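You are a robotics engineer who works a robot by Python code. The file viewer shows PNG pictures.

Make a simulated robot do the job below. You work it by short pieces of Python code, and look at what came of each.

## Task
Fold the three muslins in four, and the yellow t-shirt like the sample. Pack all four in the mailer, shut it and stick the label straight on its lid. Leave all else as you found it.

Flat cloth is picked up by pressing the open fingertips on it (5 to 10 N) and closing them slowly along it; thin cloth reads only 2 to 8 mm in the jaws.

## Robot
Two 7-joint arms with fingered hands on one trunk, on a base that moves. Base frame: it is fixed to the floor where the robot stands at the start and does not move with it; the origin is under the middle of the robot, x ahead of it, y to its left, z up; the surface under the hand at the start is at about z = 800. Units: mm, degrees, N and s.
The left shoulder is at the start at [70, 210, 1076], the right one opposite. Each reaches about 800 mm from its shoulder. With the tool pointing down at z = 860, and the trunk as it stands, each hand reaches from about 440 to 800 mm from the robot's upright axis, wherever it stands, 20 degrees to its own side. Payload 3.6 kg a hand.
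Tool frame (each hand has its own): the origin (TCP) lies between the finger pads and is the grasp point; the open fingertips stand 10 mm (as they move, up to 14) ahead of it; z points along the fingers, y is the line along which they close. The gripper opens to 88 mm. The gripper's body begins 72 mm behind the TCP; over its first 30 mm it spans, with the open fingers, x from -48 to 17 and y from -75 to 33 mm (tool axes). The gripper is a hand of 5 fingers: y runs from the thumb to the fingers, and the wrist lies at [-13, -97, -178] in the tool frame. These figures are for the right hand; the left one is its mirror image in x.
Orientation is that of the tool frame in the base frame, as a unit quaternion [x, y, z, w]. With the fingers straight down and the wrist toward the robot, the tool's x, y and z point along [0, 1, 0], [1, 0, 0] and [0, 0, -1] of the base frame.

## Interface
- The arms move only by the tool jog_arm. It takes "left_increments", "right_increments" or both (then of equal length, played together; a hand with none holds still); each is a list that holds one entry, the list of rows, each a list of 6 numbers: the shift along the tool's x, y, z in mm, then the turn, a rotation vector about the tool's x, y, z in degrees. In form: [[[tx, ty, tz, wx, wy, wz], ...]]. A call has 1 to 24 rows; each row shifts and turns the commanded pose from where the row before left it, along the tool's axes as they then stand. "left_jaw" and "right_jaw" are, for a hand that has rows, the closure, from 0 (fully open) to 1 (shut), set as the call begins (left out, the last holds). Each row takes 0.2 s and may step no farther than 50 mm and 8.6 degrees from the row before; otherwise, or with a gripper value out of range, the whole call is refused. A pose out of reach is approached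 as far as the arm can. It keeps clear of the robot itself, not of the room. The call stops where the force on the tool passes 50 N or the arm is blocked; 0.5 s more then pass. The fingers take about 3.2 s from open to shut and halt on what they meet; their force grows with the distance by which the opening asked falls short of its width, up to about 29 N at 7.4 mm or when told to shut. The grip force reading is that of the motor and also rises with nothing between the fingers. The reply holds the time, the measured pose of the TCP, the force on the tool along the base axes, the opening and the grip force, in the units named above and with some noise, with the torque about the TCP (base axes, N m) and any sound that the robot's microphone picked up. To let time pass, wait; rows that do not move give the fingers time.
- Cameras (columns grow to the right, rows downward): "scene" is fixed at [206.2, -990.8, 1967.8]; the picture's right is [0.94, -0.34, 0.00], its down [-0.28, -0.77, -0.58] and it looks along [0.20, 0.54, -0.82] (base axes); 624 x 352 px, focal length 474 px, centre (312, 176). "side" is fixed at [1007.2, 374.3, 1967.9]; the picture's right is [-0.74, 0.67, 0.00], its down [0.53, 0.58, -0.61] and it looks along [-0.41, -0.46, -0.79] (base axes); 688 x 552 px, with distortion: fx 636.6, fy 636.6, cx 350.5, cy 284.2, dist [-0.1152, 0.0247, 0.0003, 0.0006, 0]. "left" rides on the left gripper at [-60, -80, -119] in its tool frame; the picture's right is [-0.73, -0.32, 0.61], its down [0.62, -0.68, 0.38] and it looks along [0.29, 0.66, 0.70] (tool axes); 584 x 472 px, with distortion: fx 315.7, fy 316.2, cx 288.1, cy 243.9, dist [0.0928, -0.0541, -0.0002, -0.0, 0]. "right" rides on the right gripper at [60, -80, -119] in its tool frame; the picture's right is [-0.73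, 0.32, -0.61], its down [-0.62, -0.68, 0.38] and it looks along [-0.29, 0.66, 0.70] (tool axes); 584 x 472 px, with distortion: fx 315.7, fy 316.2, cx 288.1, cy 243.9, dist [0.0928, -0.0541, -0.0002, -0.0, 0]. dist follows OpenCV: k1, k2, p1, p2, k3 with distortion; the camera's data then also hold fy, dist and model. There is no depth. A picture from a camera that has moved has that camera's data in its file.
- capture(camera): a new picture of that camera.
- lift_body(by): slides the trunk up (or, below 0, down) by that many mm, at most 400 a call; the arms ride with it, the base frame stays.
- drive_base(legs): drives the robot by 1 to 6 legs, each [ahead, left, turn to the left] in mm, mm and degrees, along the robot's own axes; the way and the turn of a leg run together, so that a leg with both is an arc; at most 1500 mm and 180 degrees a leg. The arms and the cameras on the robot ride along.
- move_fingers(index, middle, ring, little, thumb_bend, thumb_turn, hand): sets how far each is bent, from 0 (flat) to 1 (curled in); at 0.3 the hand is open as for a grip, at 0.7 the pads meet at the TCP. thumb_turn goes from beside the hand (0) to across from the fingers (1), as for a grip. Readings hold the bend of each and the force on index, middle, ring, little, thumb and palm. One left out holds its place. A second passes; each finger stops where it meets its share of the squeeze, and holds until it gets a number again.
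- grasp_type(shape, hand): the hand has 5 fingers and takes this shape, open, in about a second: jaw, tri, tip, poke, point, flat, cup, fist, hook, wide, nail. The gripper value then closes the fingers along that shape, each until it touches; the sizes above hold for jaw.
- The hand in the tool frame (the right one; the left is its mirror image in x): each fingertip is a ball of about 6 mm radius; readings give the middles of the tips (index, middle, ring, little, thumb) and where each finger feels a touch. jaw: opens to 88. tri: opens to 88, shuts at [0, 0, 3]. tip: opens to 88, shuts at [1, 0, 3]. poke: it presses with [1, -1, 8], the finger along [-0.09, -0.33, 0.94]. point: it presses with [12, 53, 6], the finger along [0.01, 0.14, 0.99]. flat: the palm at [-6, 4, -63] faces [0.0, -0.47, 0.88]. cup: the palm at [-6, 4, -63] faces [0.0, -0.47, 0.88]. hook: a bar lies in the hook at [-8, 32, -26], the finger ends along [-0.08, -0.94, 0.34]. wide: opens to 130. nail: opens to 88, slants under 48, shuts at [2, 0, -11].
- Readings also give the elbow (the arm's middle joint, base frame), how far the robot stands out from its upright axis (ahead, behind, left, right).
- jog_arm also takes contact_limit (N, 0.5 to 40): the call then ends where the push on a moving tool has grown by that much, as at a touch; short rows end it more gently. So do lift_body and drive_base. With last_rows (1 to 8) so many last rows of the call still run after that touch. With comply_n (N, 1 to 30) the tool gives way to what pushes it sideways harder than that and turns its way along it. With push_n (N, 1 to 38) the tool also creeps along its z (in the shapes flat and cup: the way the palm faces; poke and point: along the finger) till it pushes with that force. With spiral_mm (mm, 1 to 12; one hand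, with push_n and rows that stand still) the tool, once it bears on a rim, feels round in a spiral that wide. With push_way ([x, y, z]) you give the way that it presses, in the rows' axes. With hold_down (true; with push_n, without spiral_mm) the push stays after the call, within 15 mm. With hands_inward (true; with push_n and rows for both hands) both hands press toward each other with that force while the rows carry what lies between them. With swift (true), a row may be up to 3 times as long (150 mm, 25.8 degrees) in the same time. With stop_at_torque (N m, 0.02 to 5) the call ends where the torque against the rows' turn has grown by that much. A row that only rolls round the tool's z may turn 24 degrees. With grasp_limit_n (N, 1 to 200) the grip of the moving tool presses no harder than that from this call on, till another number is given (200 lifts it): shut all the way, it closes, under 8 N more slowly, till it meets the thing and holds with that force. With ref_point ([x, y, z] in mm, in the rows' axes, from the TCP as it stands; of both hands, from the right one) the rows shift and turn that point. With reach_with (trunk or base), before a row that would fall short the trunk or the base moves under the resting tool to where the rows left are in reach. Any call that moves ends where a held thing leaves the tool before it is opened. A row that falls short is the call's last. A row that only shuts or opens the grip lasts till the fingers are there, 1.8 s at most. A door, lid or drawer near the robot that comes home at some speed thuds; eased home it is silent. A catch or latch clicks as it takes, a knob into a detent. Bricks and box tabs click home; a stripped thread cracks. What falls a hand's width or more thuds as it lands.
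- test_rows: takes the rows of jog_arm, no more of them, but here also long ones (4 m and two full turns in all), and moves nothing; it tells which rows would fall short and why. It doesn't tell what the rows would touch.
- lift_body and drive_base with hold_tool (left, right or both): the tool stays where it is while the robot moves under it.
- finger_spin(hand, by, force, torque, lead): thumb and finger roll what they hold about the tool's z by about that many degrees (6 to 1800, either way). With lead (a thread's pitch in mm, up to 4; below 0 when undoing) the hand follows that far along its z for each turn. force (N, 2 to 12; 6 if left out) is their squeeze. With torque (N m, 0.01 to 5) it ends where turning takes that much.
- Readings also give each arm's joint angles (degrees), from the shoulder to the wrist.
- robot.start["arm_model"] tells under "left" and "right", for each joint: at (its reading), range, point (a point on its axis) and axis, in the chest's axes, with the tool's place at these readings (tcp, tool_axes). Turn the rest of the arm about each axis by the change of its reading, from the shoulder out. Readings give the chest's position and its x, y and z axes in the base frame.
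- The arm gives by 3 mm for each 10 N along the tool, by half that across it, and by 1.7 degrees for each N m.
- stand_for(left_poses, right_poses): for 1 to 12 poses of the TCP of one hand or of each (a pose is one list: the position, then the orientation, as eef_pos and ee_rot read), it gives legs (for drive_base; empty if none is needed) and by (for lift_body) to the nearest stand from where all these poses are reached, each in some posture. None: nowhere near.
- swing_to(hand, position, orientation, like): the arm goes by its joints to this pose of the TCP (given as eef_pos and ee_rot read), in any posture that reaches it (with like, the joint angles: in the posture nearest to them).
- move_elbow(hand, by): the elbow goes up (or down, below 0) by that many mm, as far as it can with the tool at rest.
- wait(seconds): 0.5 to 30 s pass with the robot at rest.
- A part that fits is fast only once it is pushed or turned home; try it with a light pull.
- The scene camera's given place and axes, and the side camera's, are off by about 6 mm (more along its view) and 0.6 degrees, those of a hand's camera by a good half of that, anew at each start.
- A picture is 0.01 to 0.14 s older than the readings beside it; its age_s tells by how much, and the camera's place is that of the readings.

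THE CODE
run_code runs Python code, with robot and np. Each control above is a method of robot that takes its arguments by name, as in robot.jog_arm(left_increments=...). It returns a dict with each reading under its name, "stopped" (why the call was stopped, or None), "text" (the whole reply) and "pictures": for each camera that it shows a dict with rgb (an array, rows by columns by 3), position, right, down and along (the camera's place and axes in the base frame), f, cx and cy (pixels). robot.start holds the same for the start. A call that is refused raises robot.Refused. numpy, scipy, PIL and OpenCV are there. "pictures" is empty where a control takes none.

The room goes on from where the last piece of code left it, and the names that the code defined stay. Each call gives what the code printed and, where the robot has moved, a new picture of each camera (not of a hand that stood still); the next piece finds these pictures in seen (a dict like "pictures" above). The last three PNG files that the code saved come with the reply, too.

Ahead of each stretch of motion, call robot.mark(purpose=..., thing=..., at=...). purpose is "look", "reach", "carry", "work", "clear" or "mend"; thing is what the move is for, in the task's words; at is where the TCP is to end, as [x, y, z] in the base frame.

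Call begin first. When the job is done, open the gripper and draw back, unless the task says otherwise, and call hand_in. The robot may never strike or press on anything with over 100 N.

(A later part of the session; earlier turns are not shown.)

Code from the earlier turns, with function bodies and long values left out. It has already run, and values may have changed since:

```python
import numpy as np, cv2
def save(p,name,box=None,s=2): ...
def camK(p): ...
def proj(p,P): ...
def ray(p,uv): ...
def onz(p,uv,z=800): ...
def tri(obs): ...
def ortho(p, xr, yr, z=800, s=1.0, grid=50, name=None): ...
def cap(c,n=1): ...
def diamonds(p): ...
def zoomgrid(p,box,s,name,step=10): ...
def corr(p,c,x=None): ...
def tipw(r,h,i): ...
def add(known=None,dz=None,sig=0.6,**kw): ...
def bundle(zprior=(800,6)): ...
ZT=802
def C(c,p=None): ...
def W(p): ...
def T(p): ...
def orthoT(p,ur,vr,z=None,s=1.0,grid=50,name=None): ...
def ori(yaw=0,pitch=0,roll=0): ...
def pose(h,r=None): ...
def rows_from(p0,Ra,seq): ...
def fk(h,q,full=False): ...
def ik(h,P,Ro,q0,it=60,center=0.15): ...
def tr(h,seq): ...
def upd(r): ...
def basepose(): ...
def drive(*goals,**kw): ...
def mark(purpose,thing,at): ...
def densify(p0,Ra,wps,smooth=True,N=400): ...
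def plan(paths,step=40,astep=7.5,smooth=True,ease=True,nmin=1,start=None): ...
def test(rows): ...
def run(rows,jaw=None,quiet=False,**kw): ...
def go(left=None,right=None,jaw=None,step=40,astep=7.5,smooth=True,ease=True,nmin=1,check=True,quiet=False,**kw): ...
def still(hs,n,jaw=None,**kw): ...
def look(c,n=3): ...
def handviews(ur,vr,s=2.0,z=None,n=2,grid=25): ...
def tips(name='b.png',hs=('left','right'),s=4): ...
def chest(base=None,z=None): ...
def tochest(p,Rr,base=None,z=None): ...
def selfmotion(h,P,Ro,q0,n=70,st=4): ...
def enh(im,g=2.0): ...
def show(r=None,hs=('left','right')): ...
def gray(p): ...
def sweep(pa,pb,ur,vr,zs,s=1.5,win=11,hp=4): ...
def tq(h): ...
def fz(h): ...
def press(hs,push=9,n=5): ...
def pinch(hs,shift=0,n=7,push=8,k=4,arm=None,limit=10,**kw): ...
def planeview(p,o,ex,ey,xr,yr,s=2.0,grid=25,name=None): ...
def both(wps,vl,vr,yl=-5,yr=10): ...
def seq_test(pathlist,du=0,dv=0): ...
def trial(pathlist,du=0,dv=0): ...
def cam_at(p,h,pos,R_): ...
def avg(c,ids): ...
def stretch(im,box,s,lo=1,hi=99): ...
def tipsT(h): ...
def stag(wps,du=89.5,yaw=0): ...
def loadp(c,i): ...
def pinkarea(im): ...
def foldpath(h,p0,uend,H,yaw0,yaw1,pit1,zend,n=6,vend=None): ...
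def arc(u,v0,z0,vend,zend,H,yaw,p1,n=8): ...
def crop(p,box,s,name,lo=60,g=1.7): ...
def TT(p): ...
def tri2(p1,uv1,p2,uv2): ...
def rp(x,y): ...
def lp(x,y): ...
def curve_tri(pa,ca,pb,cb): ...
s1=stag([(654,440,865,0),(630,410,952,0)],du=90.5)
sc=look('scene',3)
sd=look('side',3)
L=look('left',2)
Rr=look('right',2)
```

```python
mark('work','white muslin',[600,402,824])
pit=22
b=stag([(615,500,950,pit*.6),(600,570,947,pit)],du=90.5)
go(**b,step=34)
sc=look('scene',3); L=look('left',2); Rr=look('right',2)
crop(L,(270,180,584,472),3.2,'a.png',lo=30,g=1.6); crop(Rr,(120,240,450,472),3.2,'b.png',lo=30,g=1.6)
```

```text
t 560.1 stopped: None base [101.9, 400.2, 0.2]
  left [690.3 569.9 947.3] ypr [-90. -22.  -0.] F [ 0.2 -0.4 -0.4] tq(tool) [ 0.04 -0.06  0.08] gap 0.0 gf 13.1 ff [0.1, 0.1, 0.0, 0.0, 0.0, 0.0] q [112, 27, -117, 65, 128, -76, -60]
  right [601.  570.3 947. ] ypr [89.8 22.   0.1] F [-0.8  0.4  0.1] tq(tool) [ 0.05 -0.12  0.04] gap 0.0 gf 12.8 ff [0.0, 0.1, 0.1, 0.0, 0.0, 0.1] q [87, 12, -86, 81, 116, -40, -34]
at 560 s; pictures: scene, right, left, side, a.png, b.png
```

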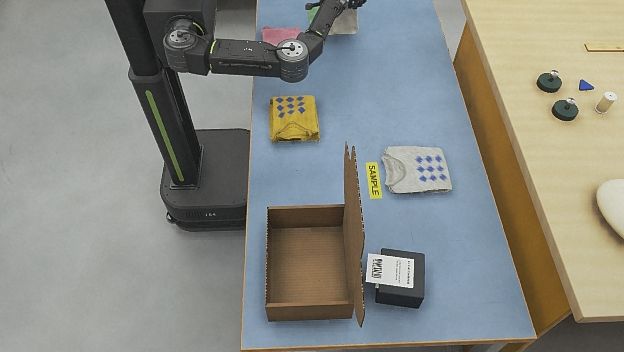

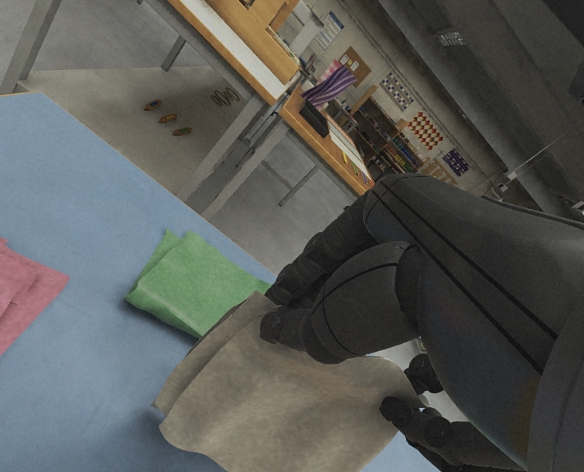

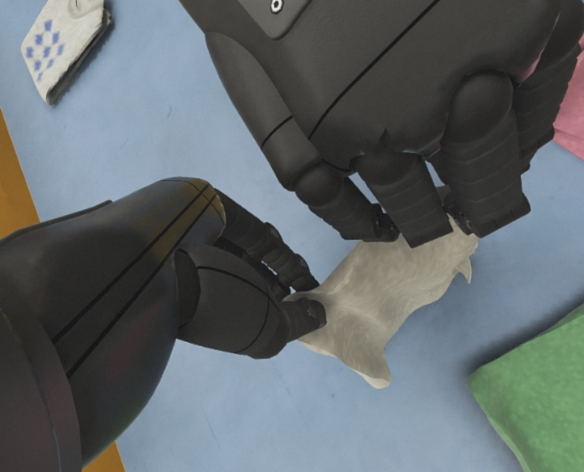

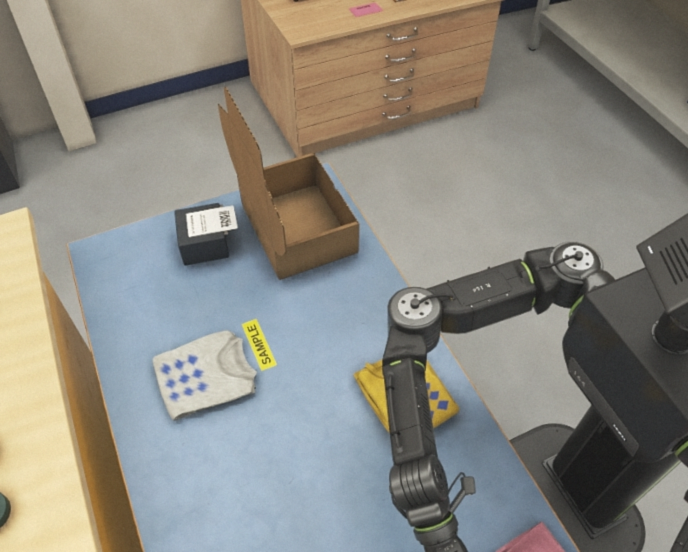

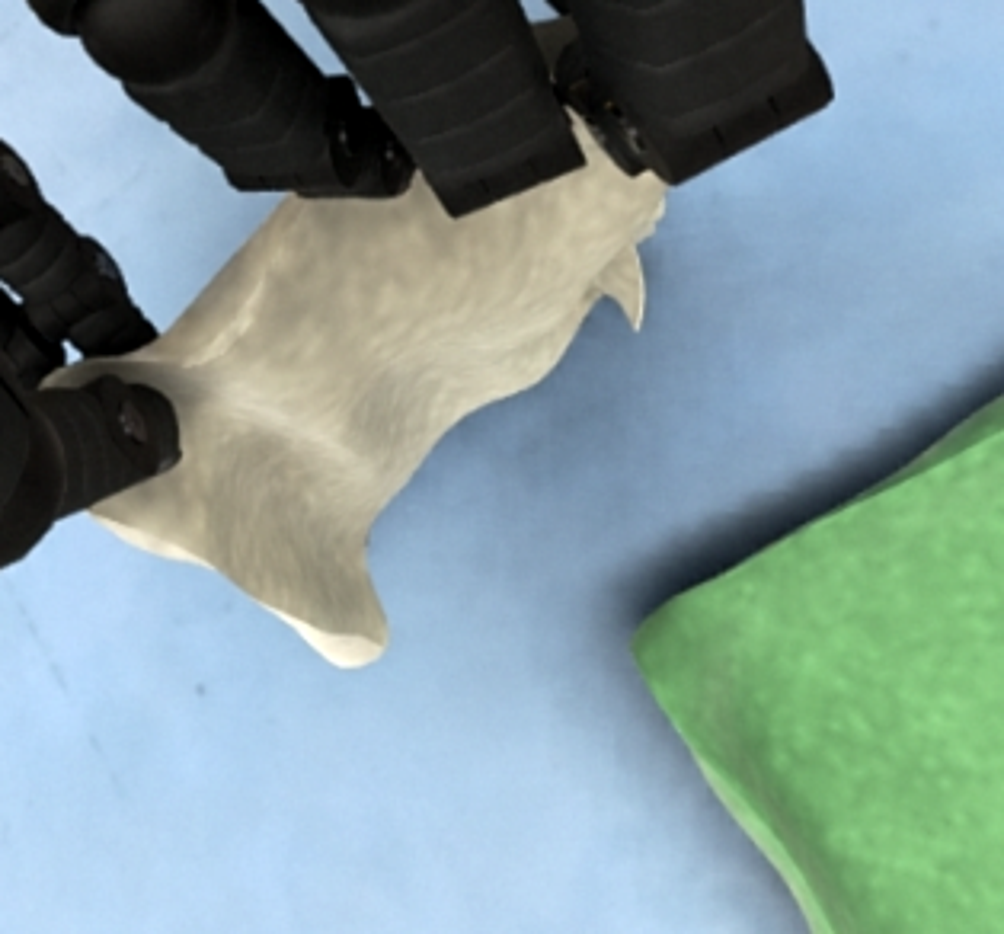

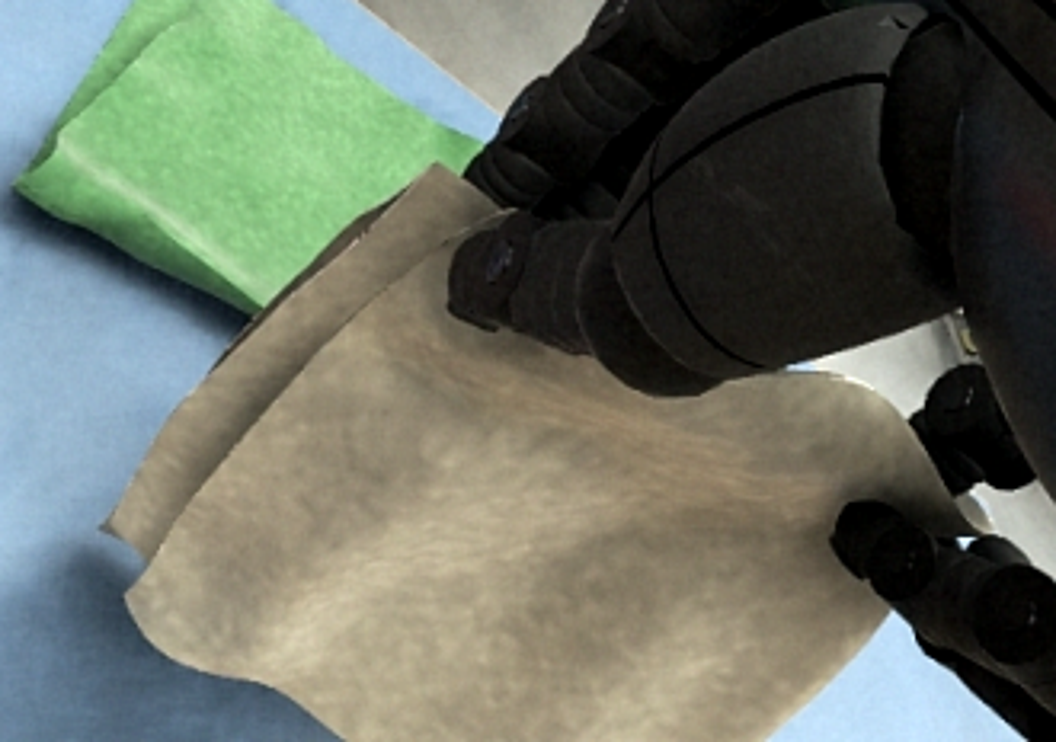

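```python
s=stag([(600,522,931,pit),(600,456,874,pit),(600,396,824,pit)],du=90.5)
rows=plan(s,step=45,ease=False); print(np.round(rows['right'],1))
run(rows)
sc=look('scene',3); L=look('left',2); Rr=look('right',2)
save(sc,'a.png',(290,10,410,120),7)
crop(L,(270,180,584,472),3.2,'c.png',lo=30,g=1.6); crop(Rr,(120,160,450,472),3.0,'b.png',lo=30,g=1.6)
```

```text
[[  0.8 -42.9  -3.6   0.    0.   -0.2]
 [  0.  -42.    9.5   0.    0.   -0. ]
 [ -0.  -40.3  16.1   0.    0.    0. ]
 [ -0.  -41.2  13.7   0.    0.    0. ]
 [ -0.  -41.3  13.1   0.    0.    0. ]]
t 562.6 stopped: None base [101.9, 400.1, 0.2]
  left [690.9 396.3 824. ] ypr [-90. -22.  -0.] F [ 0.5 -0.6 -0.5] tq(tool) [ 0.06 -0.09  0.09] gap 0.0 gf 13.5 ff [0.0, 0.1, 0.0, 0.0, 0.0, 0.1] q [96, 2, -117, 50, 125, -64, -51]
  right [600.1 395.3 824.2] ypr [89.8 22.   0.1] F [-0.9  0.8 -0.6] tq(tool) [ 0.01 -0.08  0.05] gap 0.0 gf 13.3 ff [0.1, 0.1, 0.0, 0.0, 0.0, 0.0] q [69, 38, -82, 92, 122, -43, -60]
at 563 s; pictures: scene, right, left, side, a.png, c.png, b.png
```

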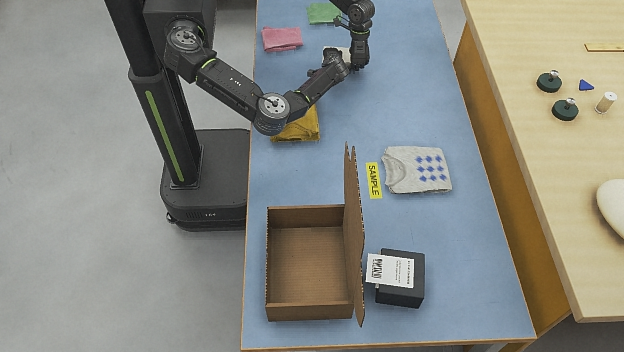

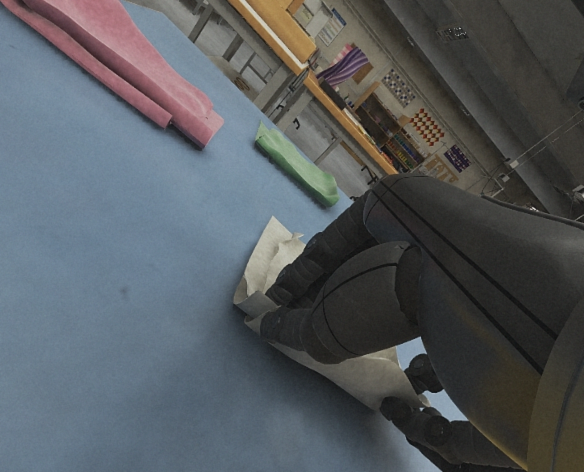

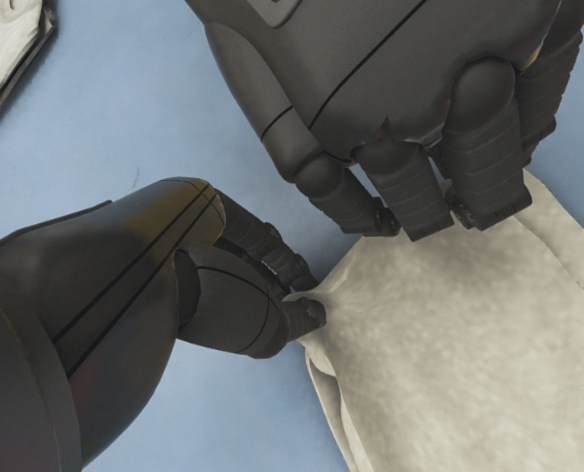

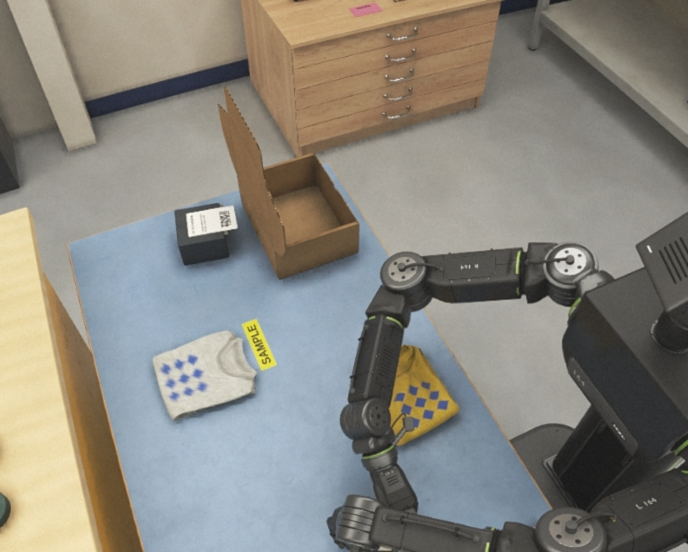

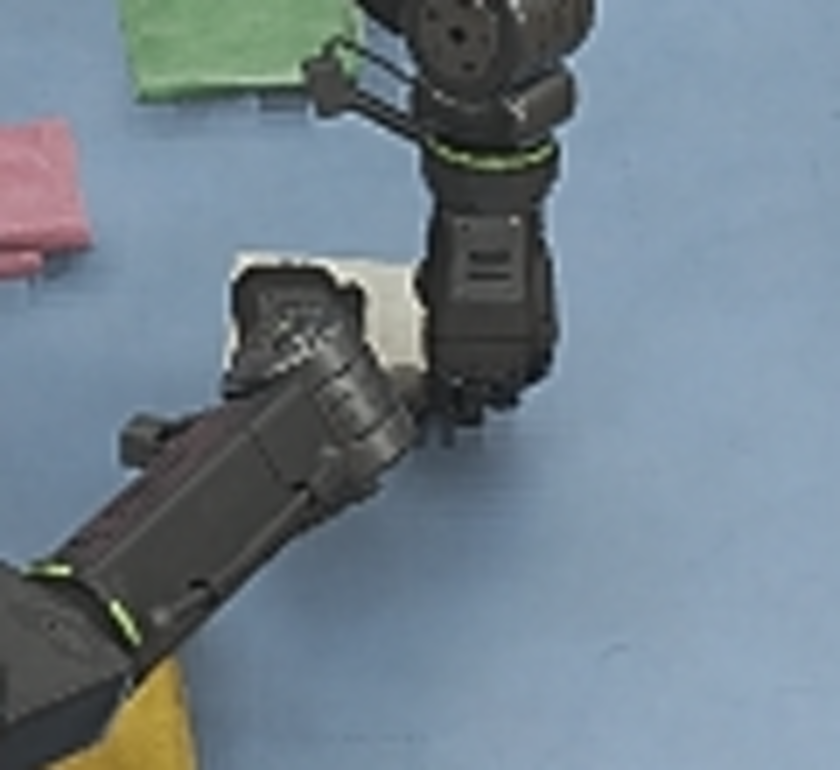

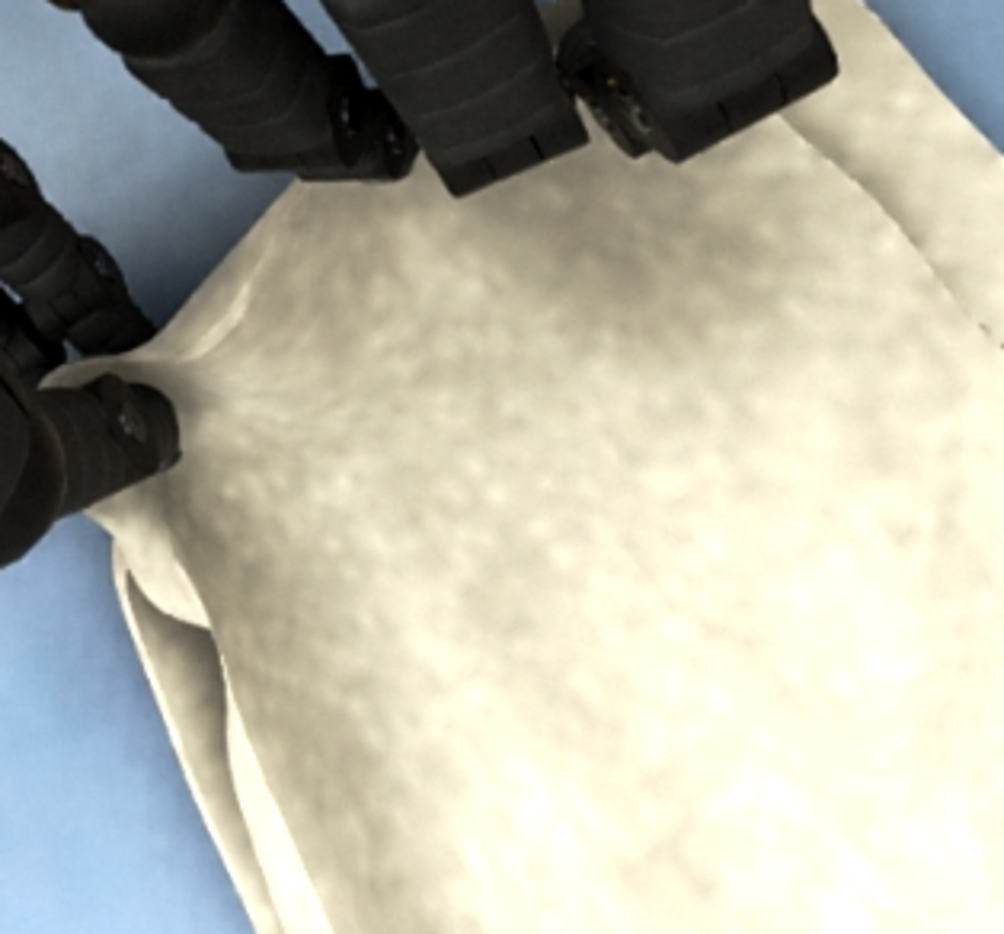

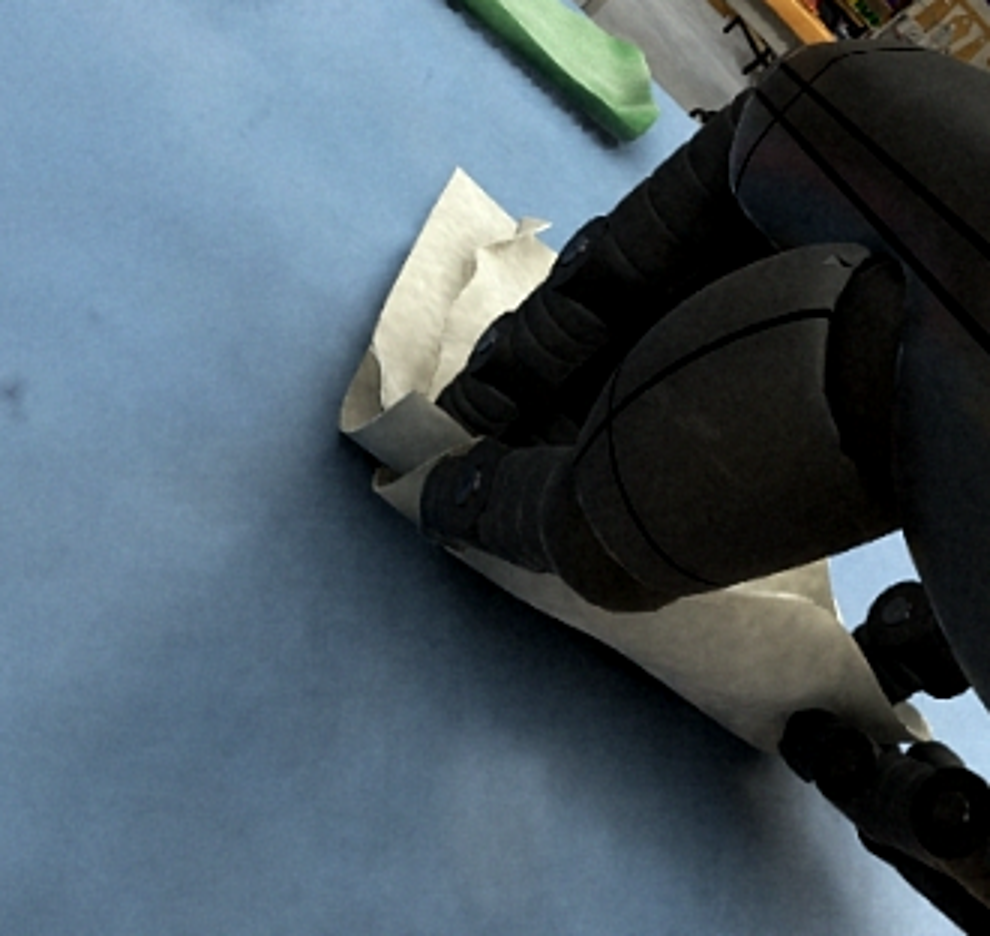

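```python
mark('clear','white muslin',[560,390,900])
e=stag([(600,386,823,15),(600,372,823,6)],du=90.5)
go(**e,jaw=0.64,step=5,ease=False,quiet=True)
go(left=[([692,368,855],ori(-88,0)),([660,560,930],ori(-45))],right=[([600,366,855],ori(88,0)),([570,370,930],ori(40))],step=34)
sc=look('scene',4)
orthoT(sc,(550,750),(340,540),ZT+4,4,25,'b.png')
handviews((550,750),(340,540),3.8,z=ZT+4)
```

```text
t 567.9 stopped: None base [101.9, 400.2, 0.2]
  left [660.3 560.1 930.1] ypr [-45.4   0.1  -0.1] F [-0.5  0.5  0.2] tq(tool) [-0.05  0.01  0.  ] gap 31.1 gf 0.1 ff [0.0, 0.0, 0.1, 0.0, 0.0, 0.1] q [119, 47, -124, 100, 109, -39, -1]
  right [570.3 369.9 929.9] ypr [40.   0.1  0.1] F [-1.1  1.3 -0.8] tq(tool) [-0.05 -0.18  0.1 ] gap 31.8 gf 0.0 ff [0.1, 0.0, 0.0, 0.1, 0.0, 0.1] q [104, 40, -100, 120, 72, -57, 49]
at 568 s; pictures: scene, right, left, side, b.png, a.png
```

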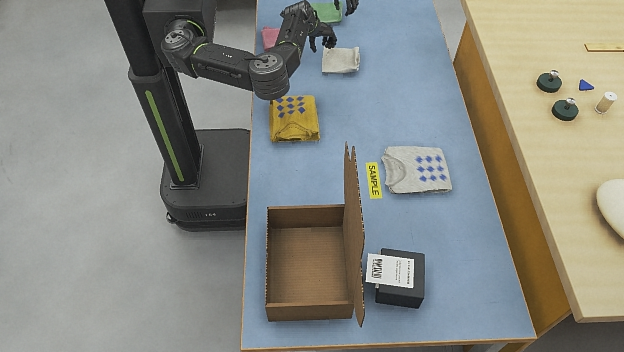

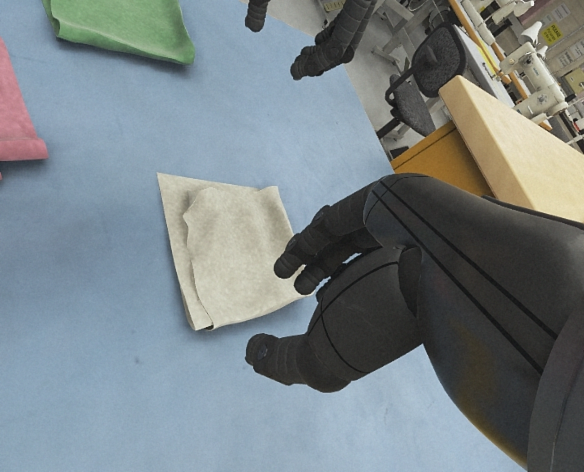

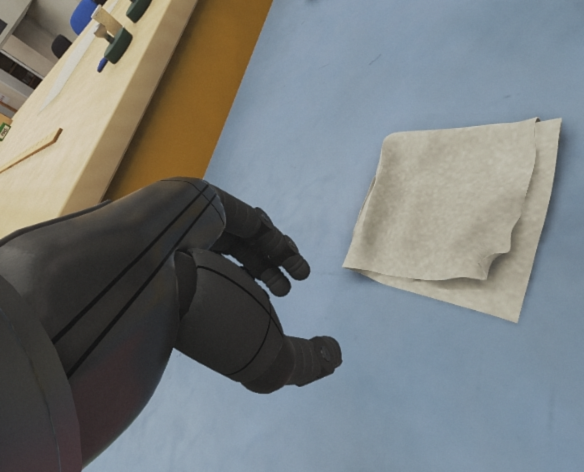

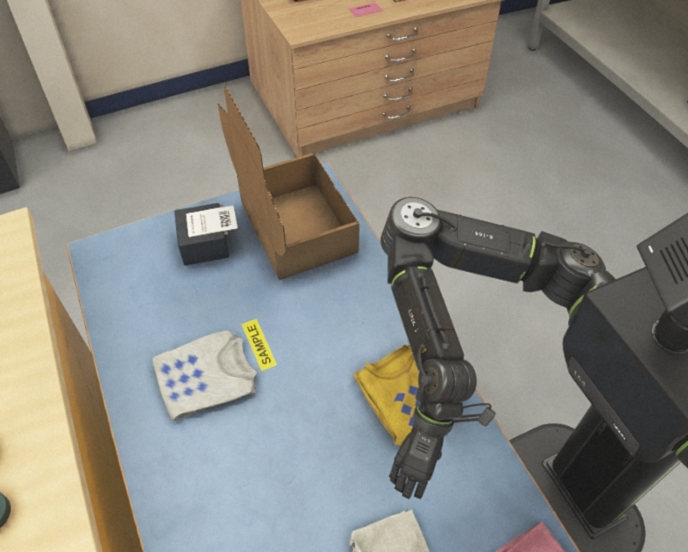

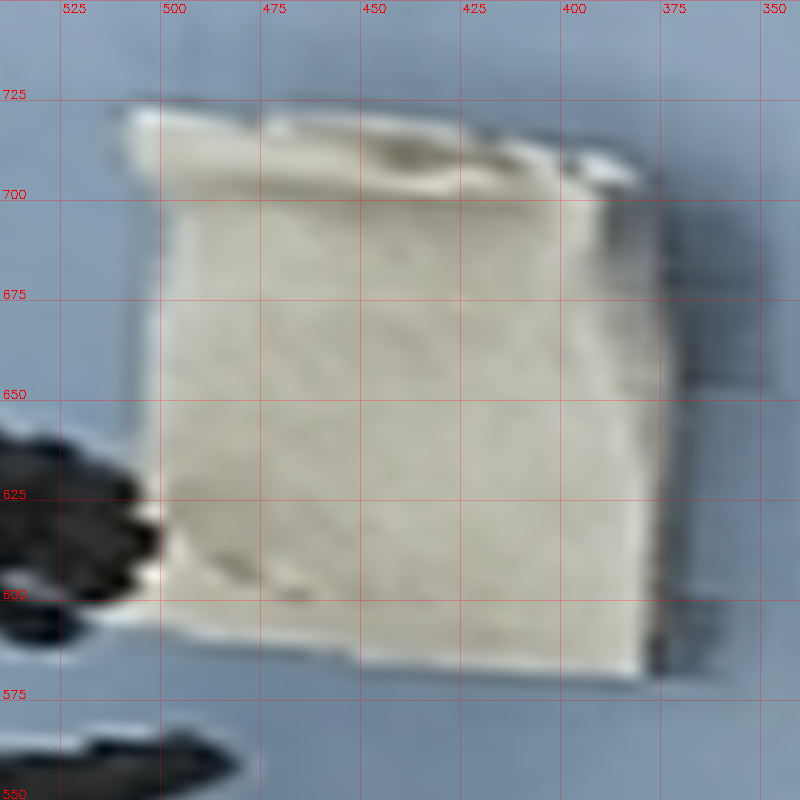

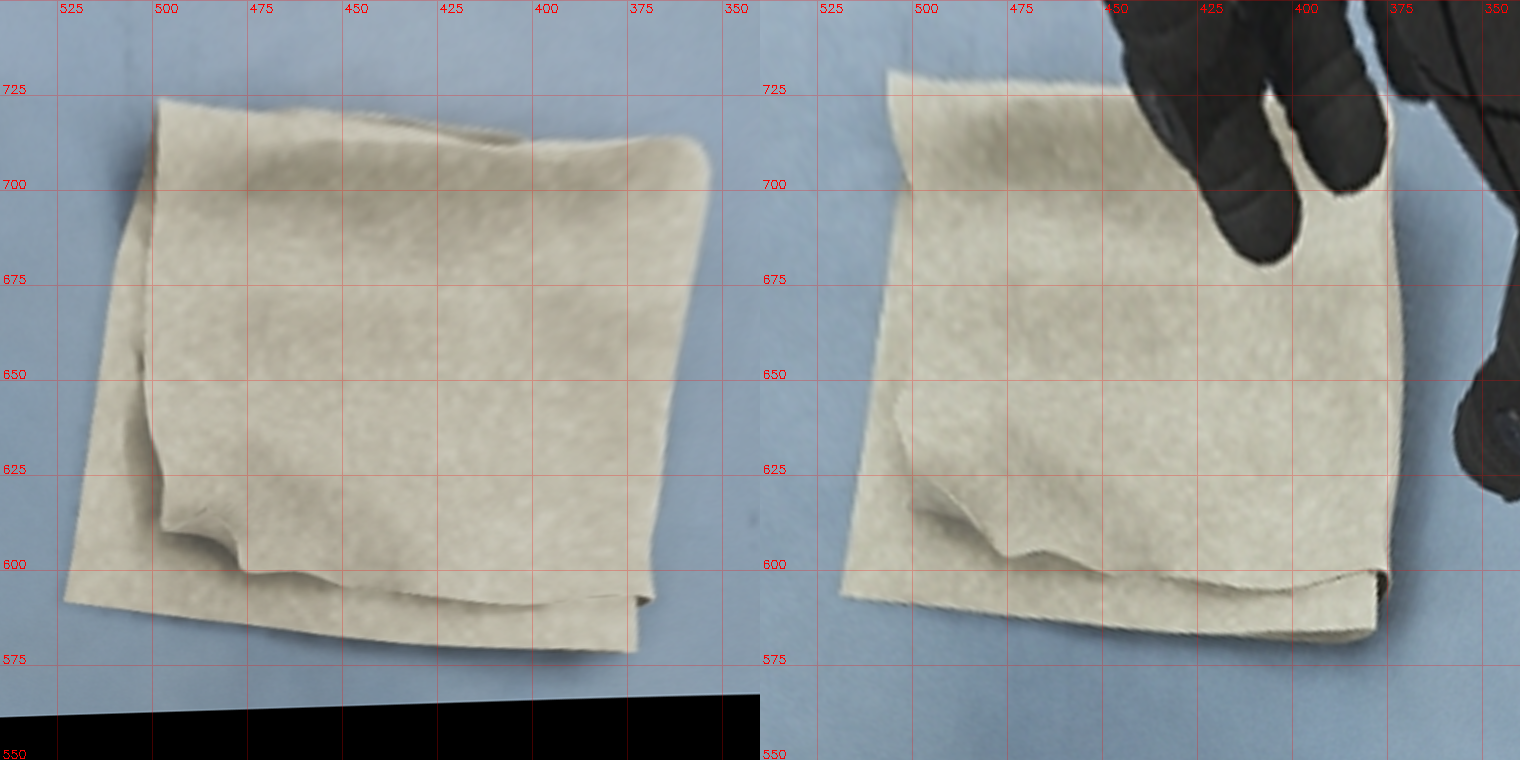

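```python
mark('mend','pink muslin',[480,520,930])
drive((5,530,0))
handviews((350,540),(470,670),3.8,z=ZT+5)
sc=look('scene',4); sd=look('side',4)
orthoT(sc,(350,540),(470,670),ZT+5,4,25,'b.png')
```

```text
t 569.7 stopped: None base [4.9, 528.4, 0.2]
  left [563.2 687.1 930.8] ypr [-45.1  -0.   -0.1] F [-0.3  0.1  0.6] tq(tool) [ 0.02  0.03 -0.01] gap 31.1 gf 0.0 ff [0.1, 0.0, 0.1, 0.1, 0.1, 0.1] q [119, 46, -124, 100, 108, -39, 0]
  right [472.5 497.4 930.7] ypr [39.6  0.2 -0. ] F [-0.5  0.   0.5] tq(tool) [-0.03 -0.04  0.04] gap 31.8 gf 0.2 ff [0.0, 0.0, 0.0, 0.1, 0.0, 0.0] q [104, 40, -99, 120, 72, -57, 49]
at 570 s; pictures: scene, right, left, side, a.png, b.png
```

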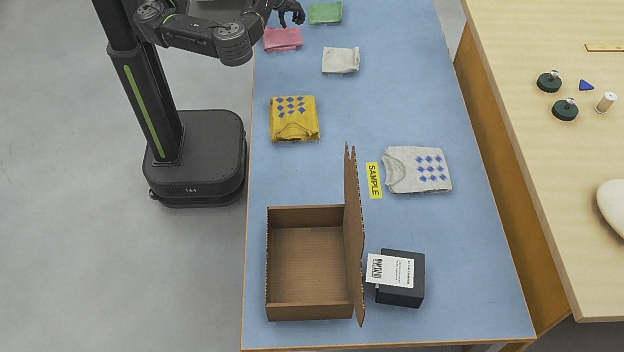

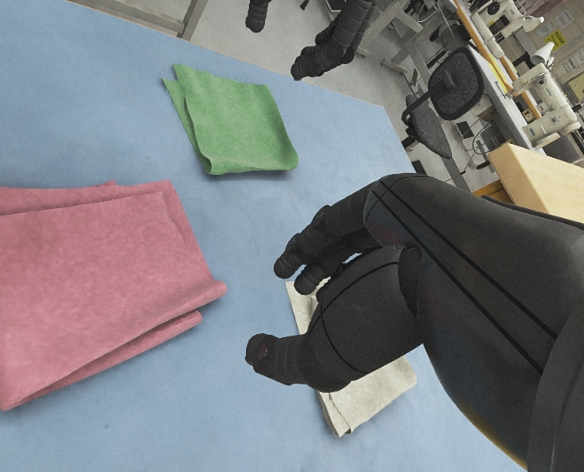

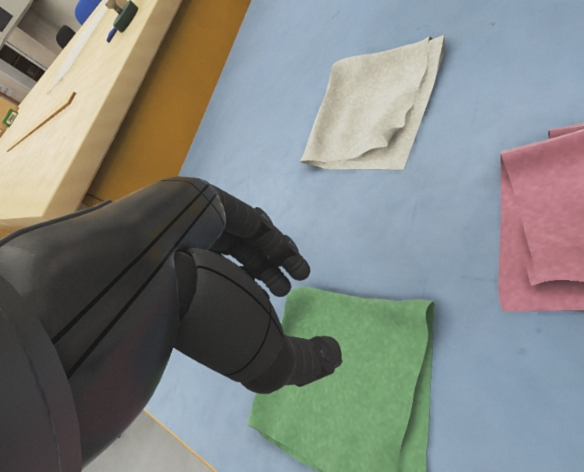

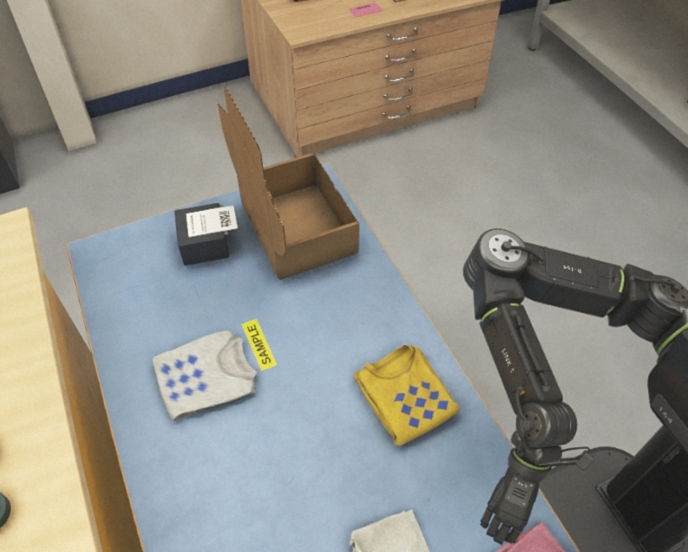

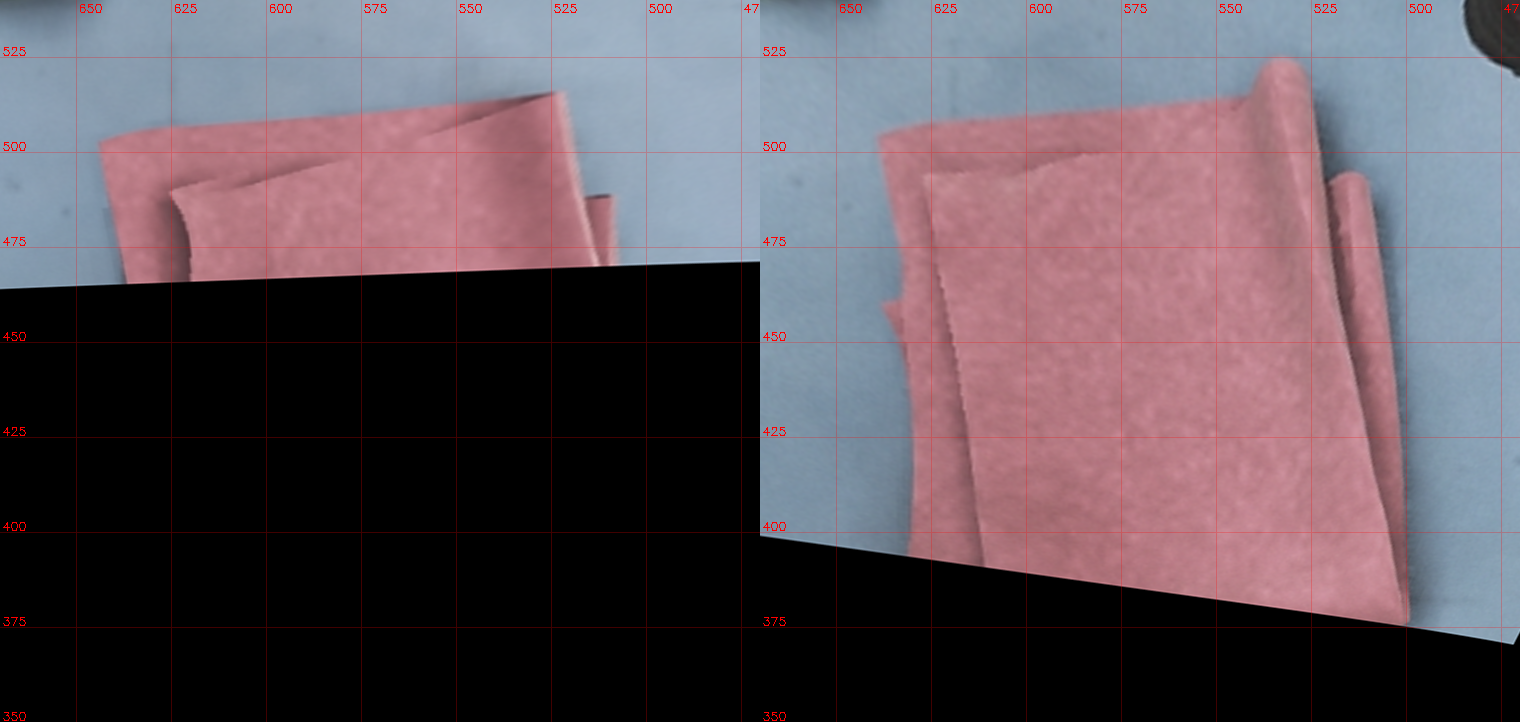

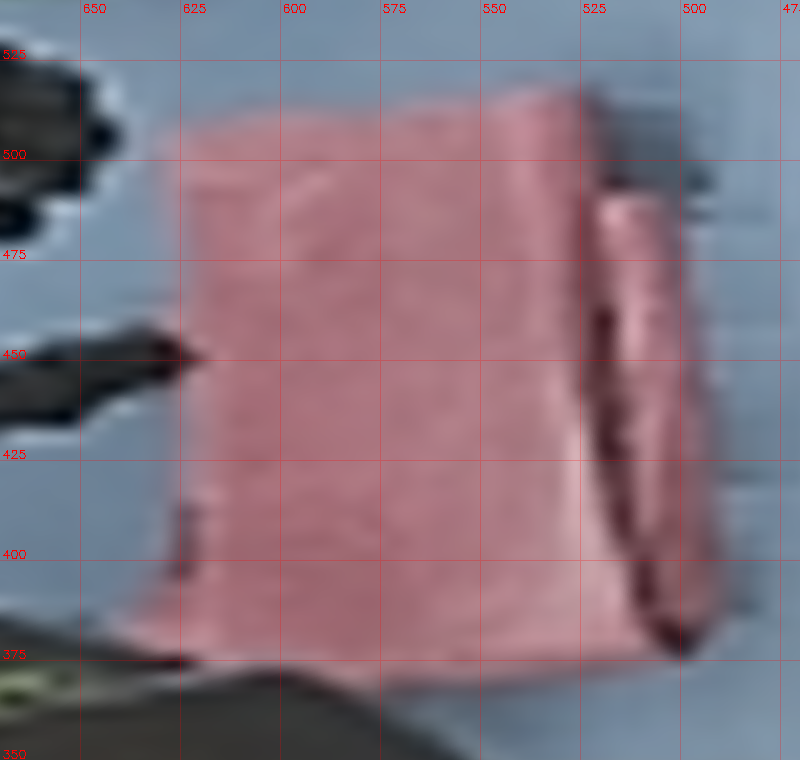

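```python
gl=[([520,590,900],ori(-72)),([500,527,862],ori(-88)),([500,525,818],ori(-88))]
gr=[([465,400,930],ori(25)),([460,340,930],ori(15)),([460,330,930],ori(15))]
up=[([485,535,880],ori(-80)),([450,570,1000],ori(-45)),([470,620,1090],ori(-10))]
trial([{'left':gl,'right':gr},{'left':up,'right':[gr[-1]]*3}])
```

```text
every row is in reach
left fingertips at the last pose, as now bent (base frame): [[653.0, 433.0, 1087.0], [660.0, 445.0, 1087.0], [666.0, 458.0, 1089.0], [674.0, 468.0, 1100.0], [616.0, 458.0, 1087.0]]
right fingertips at the last pose, as now bent (base frame): [[561.0, 179.0, 926.0], [561.0, 164.0, 926.0], [560.0, 151.0, 929.0], [560.0, 138.0, 939.0], [516.0, 176.0, 927.0]]
at 570 s; pictures: scene, side
```

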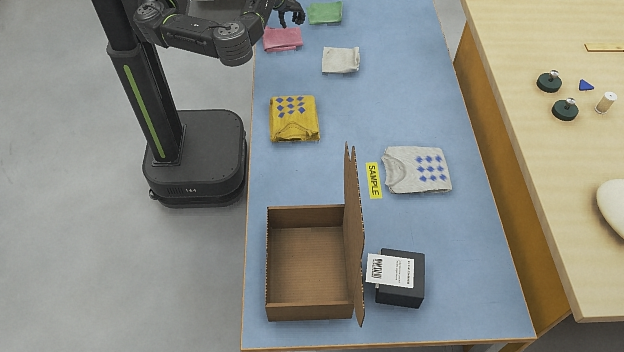

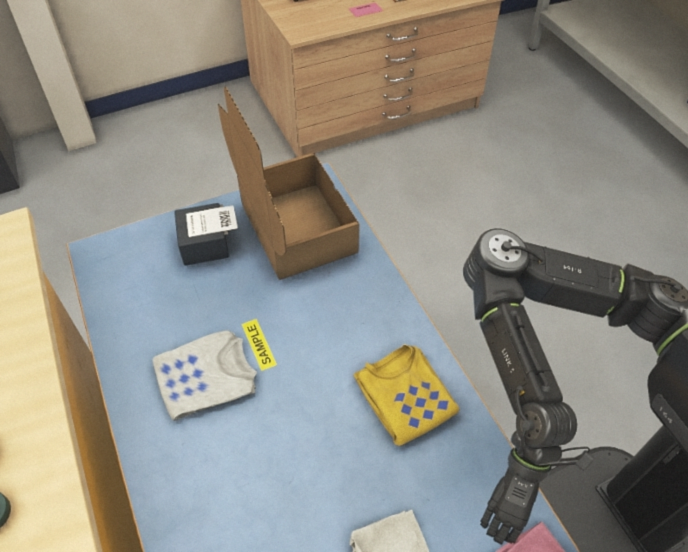

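```python
mark('mend','pink muslin',[500,525,812])
go(left=gl,right=[([462,400,925],ori(25)),([460,340,925],ori(15))],jaw=0.61,step=32)
tips('b.png',('left',))
Rr=look('right',2); crop(Rr,(0,0,330,260),3,'a.png',lo=30,g=1.4)
```

```text
t 573.1 stopped: None base [4.9, 528.4, 0.2]
  left [501.2 523.8 818. ] ypr [-88.   -0.2  -0. ] F [-0.5  0.   0.6] tq(tool) [ 0.04  0.05 -0.04] gap 33.6 gf 0.1 ff [0.0, 0.1, 0.0, 0.0, 0.0, 0.1] q [95, 27, -112, 92, 117, -39, -39]
  right [461.6 339.6 923.3] ypr [15.1 -0.1  0.2] F [-1.   0.9 -0.1] tq(tool) [-0.08 -0.12  0.1 ] gap 33.9 gf 0.1 ff [0.0, 0.0, 0.0, 0.0, 0.0, 0.1] q [106, 66, -102, 132, 66, -65, 58]
at 573 s; pictures: scene, right, left, side, b.png, a.png
```

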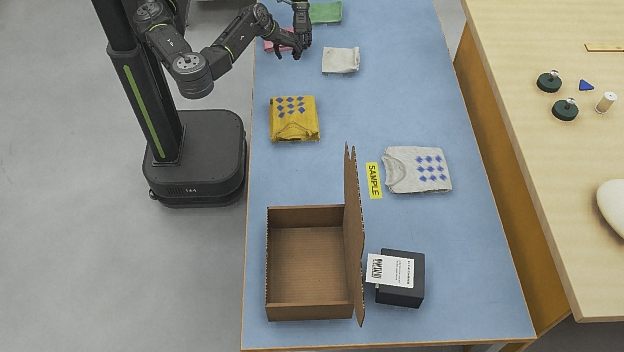

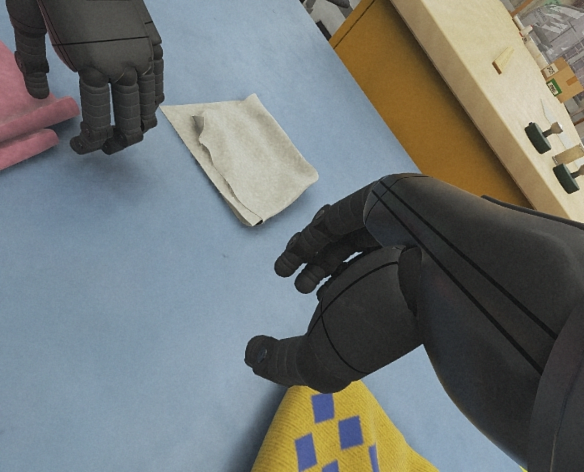

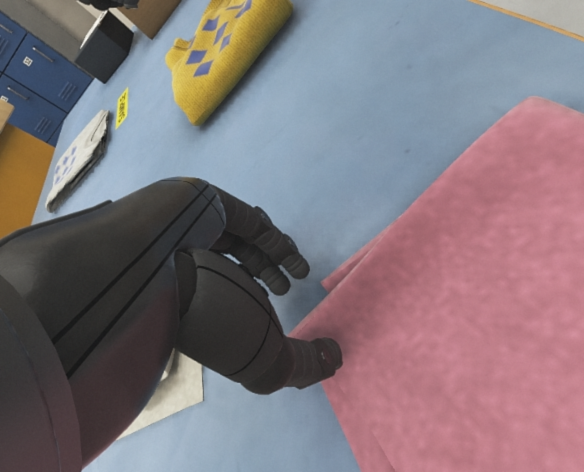

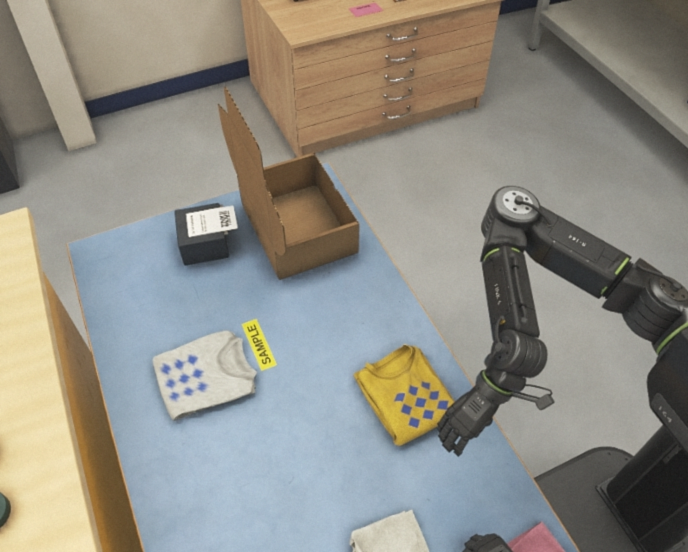

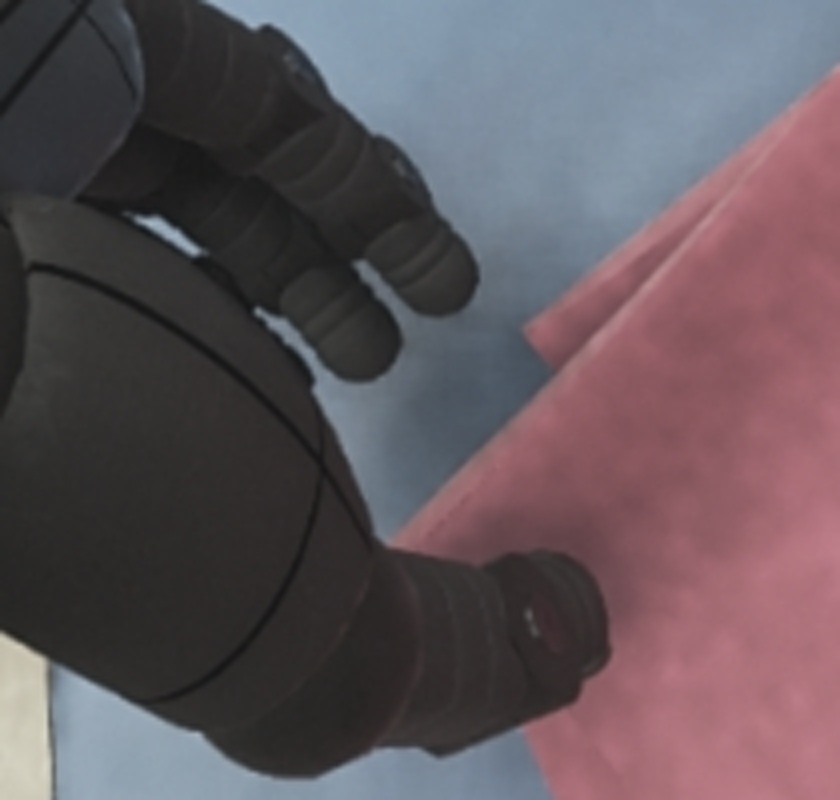

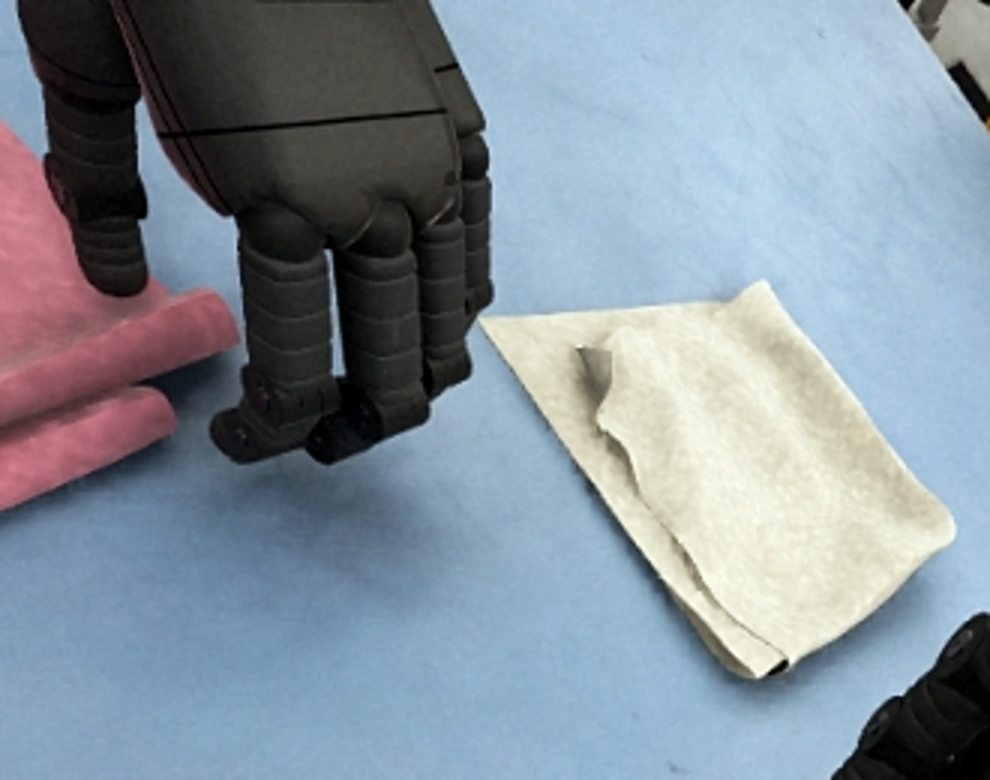

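```python
a=press(['left'],8)
pinch(['left'],shift=-8,push=7,n=10,limit=13,arm=a)
tips('b.png',('left',))
Rr=look('right',2); crop(Rr,(0,0,330,260),3,'a.png',lo=30,g=1.4)
```

```text
t 574.7 stopped: None base [4.9, 528.4, 0.2]
  left [501.1 523.8 810.1] ypr [-88.   -0.4   0.2] F [-0.5 -0.6  8.3] tq(tool) [ 0.24 -0.   -0.03] gap 35.3 gf 0.0 ff [0.6, 0.7, 0.0, 0.0, 0.1, 0.1] q [94, 27, -112, 92, 117, -38, -39]
left push 7.7 arm toward fingers -26.3 half span 23.6
t 577.3 stopped: None base [5.0, 528.4, 0.2]
  left [501.4 532.2 811.1] ypr [-88.   -0.4   0.2] F [0.3 0.8 6.6] tq(tool) [ 0.13 -0.01  0.01] gap 0.0 gf 12.3 ff [0.0, 0.0, 0.1, 0.0, 0.0, 0.0] q [94, 28, -111, 92, 117, -39, -40]
at 577 s; pictures: scene, left, side, b.png, a.png
```

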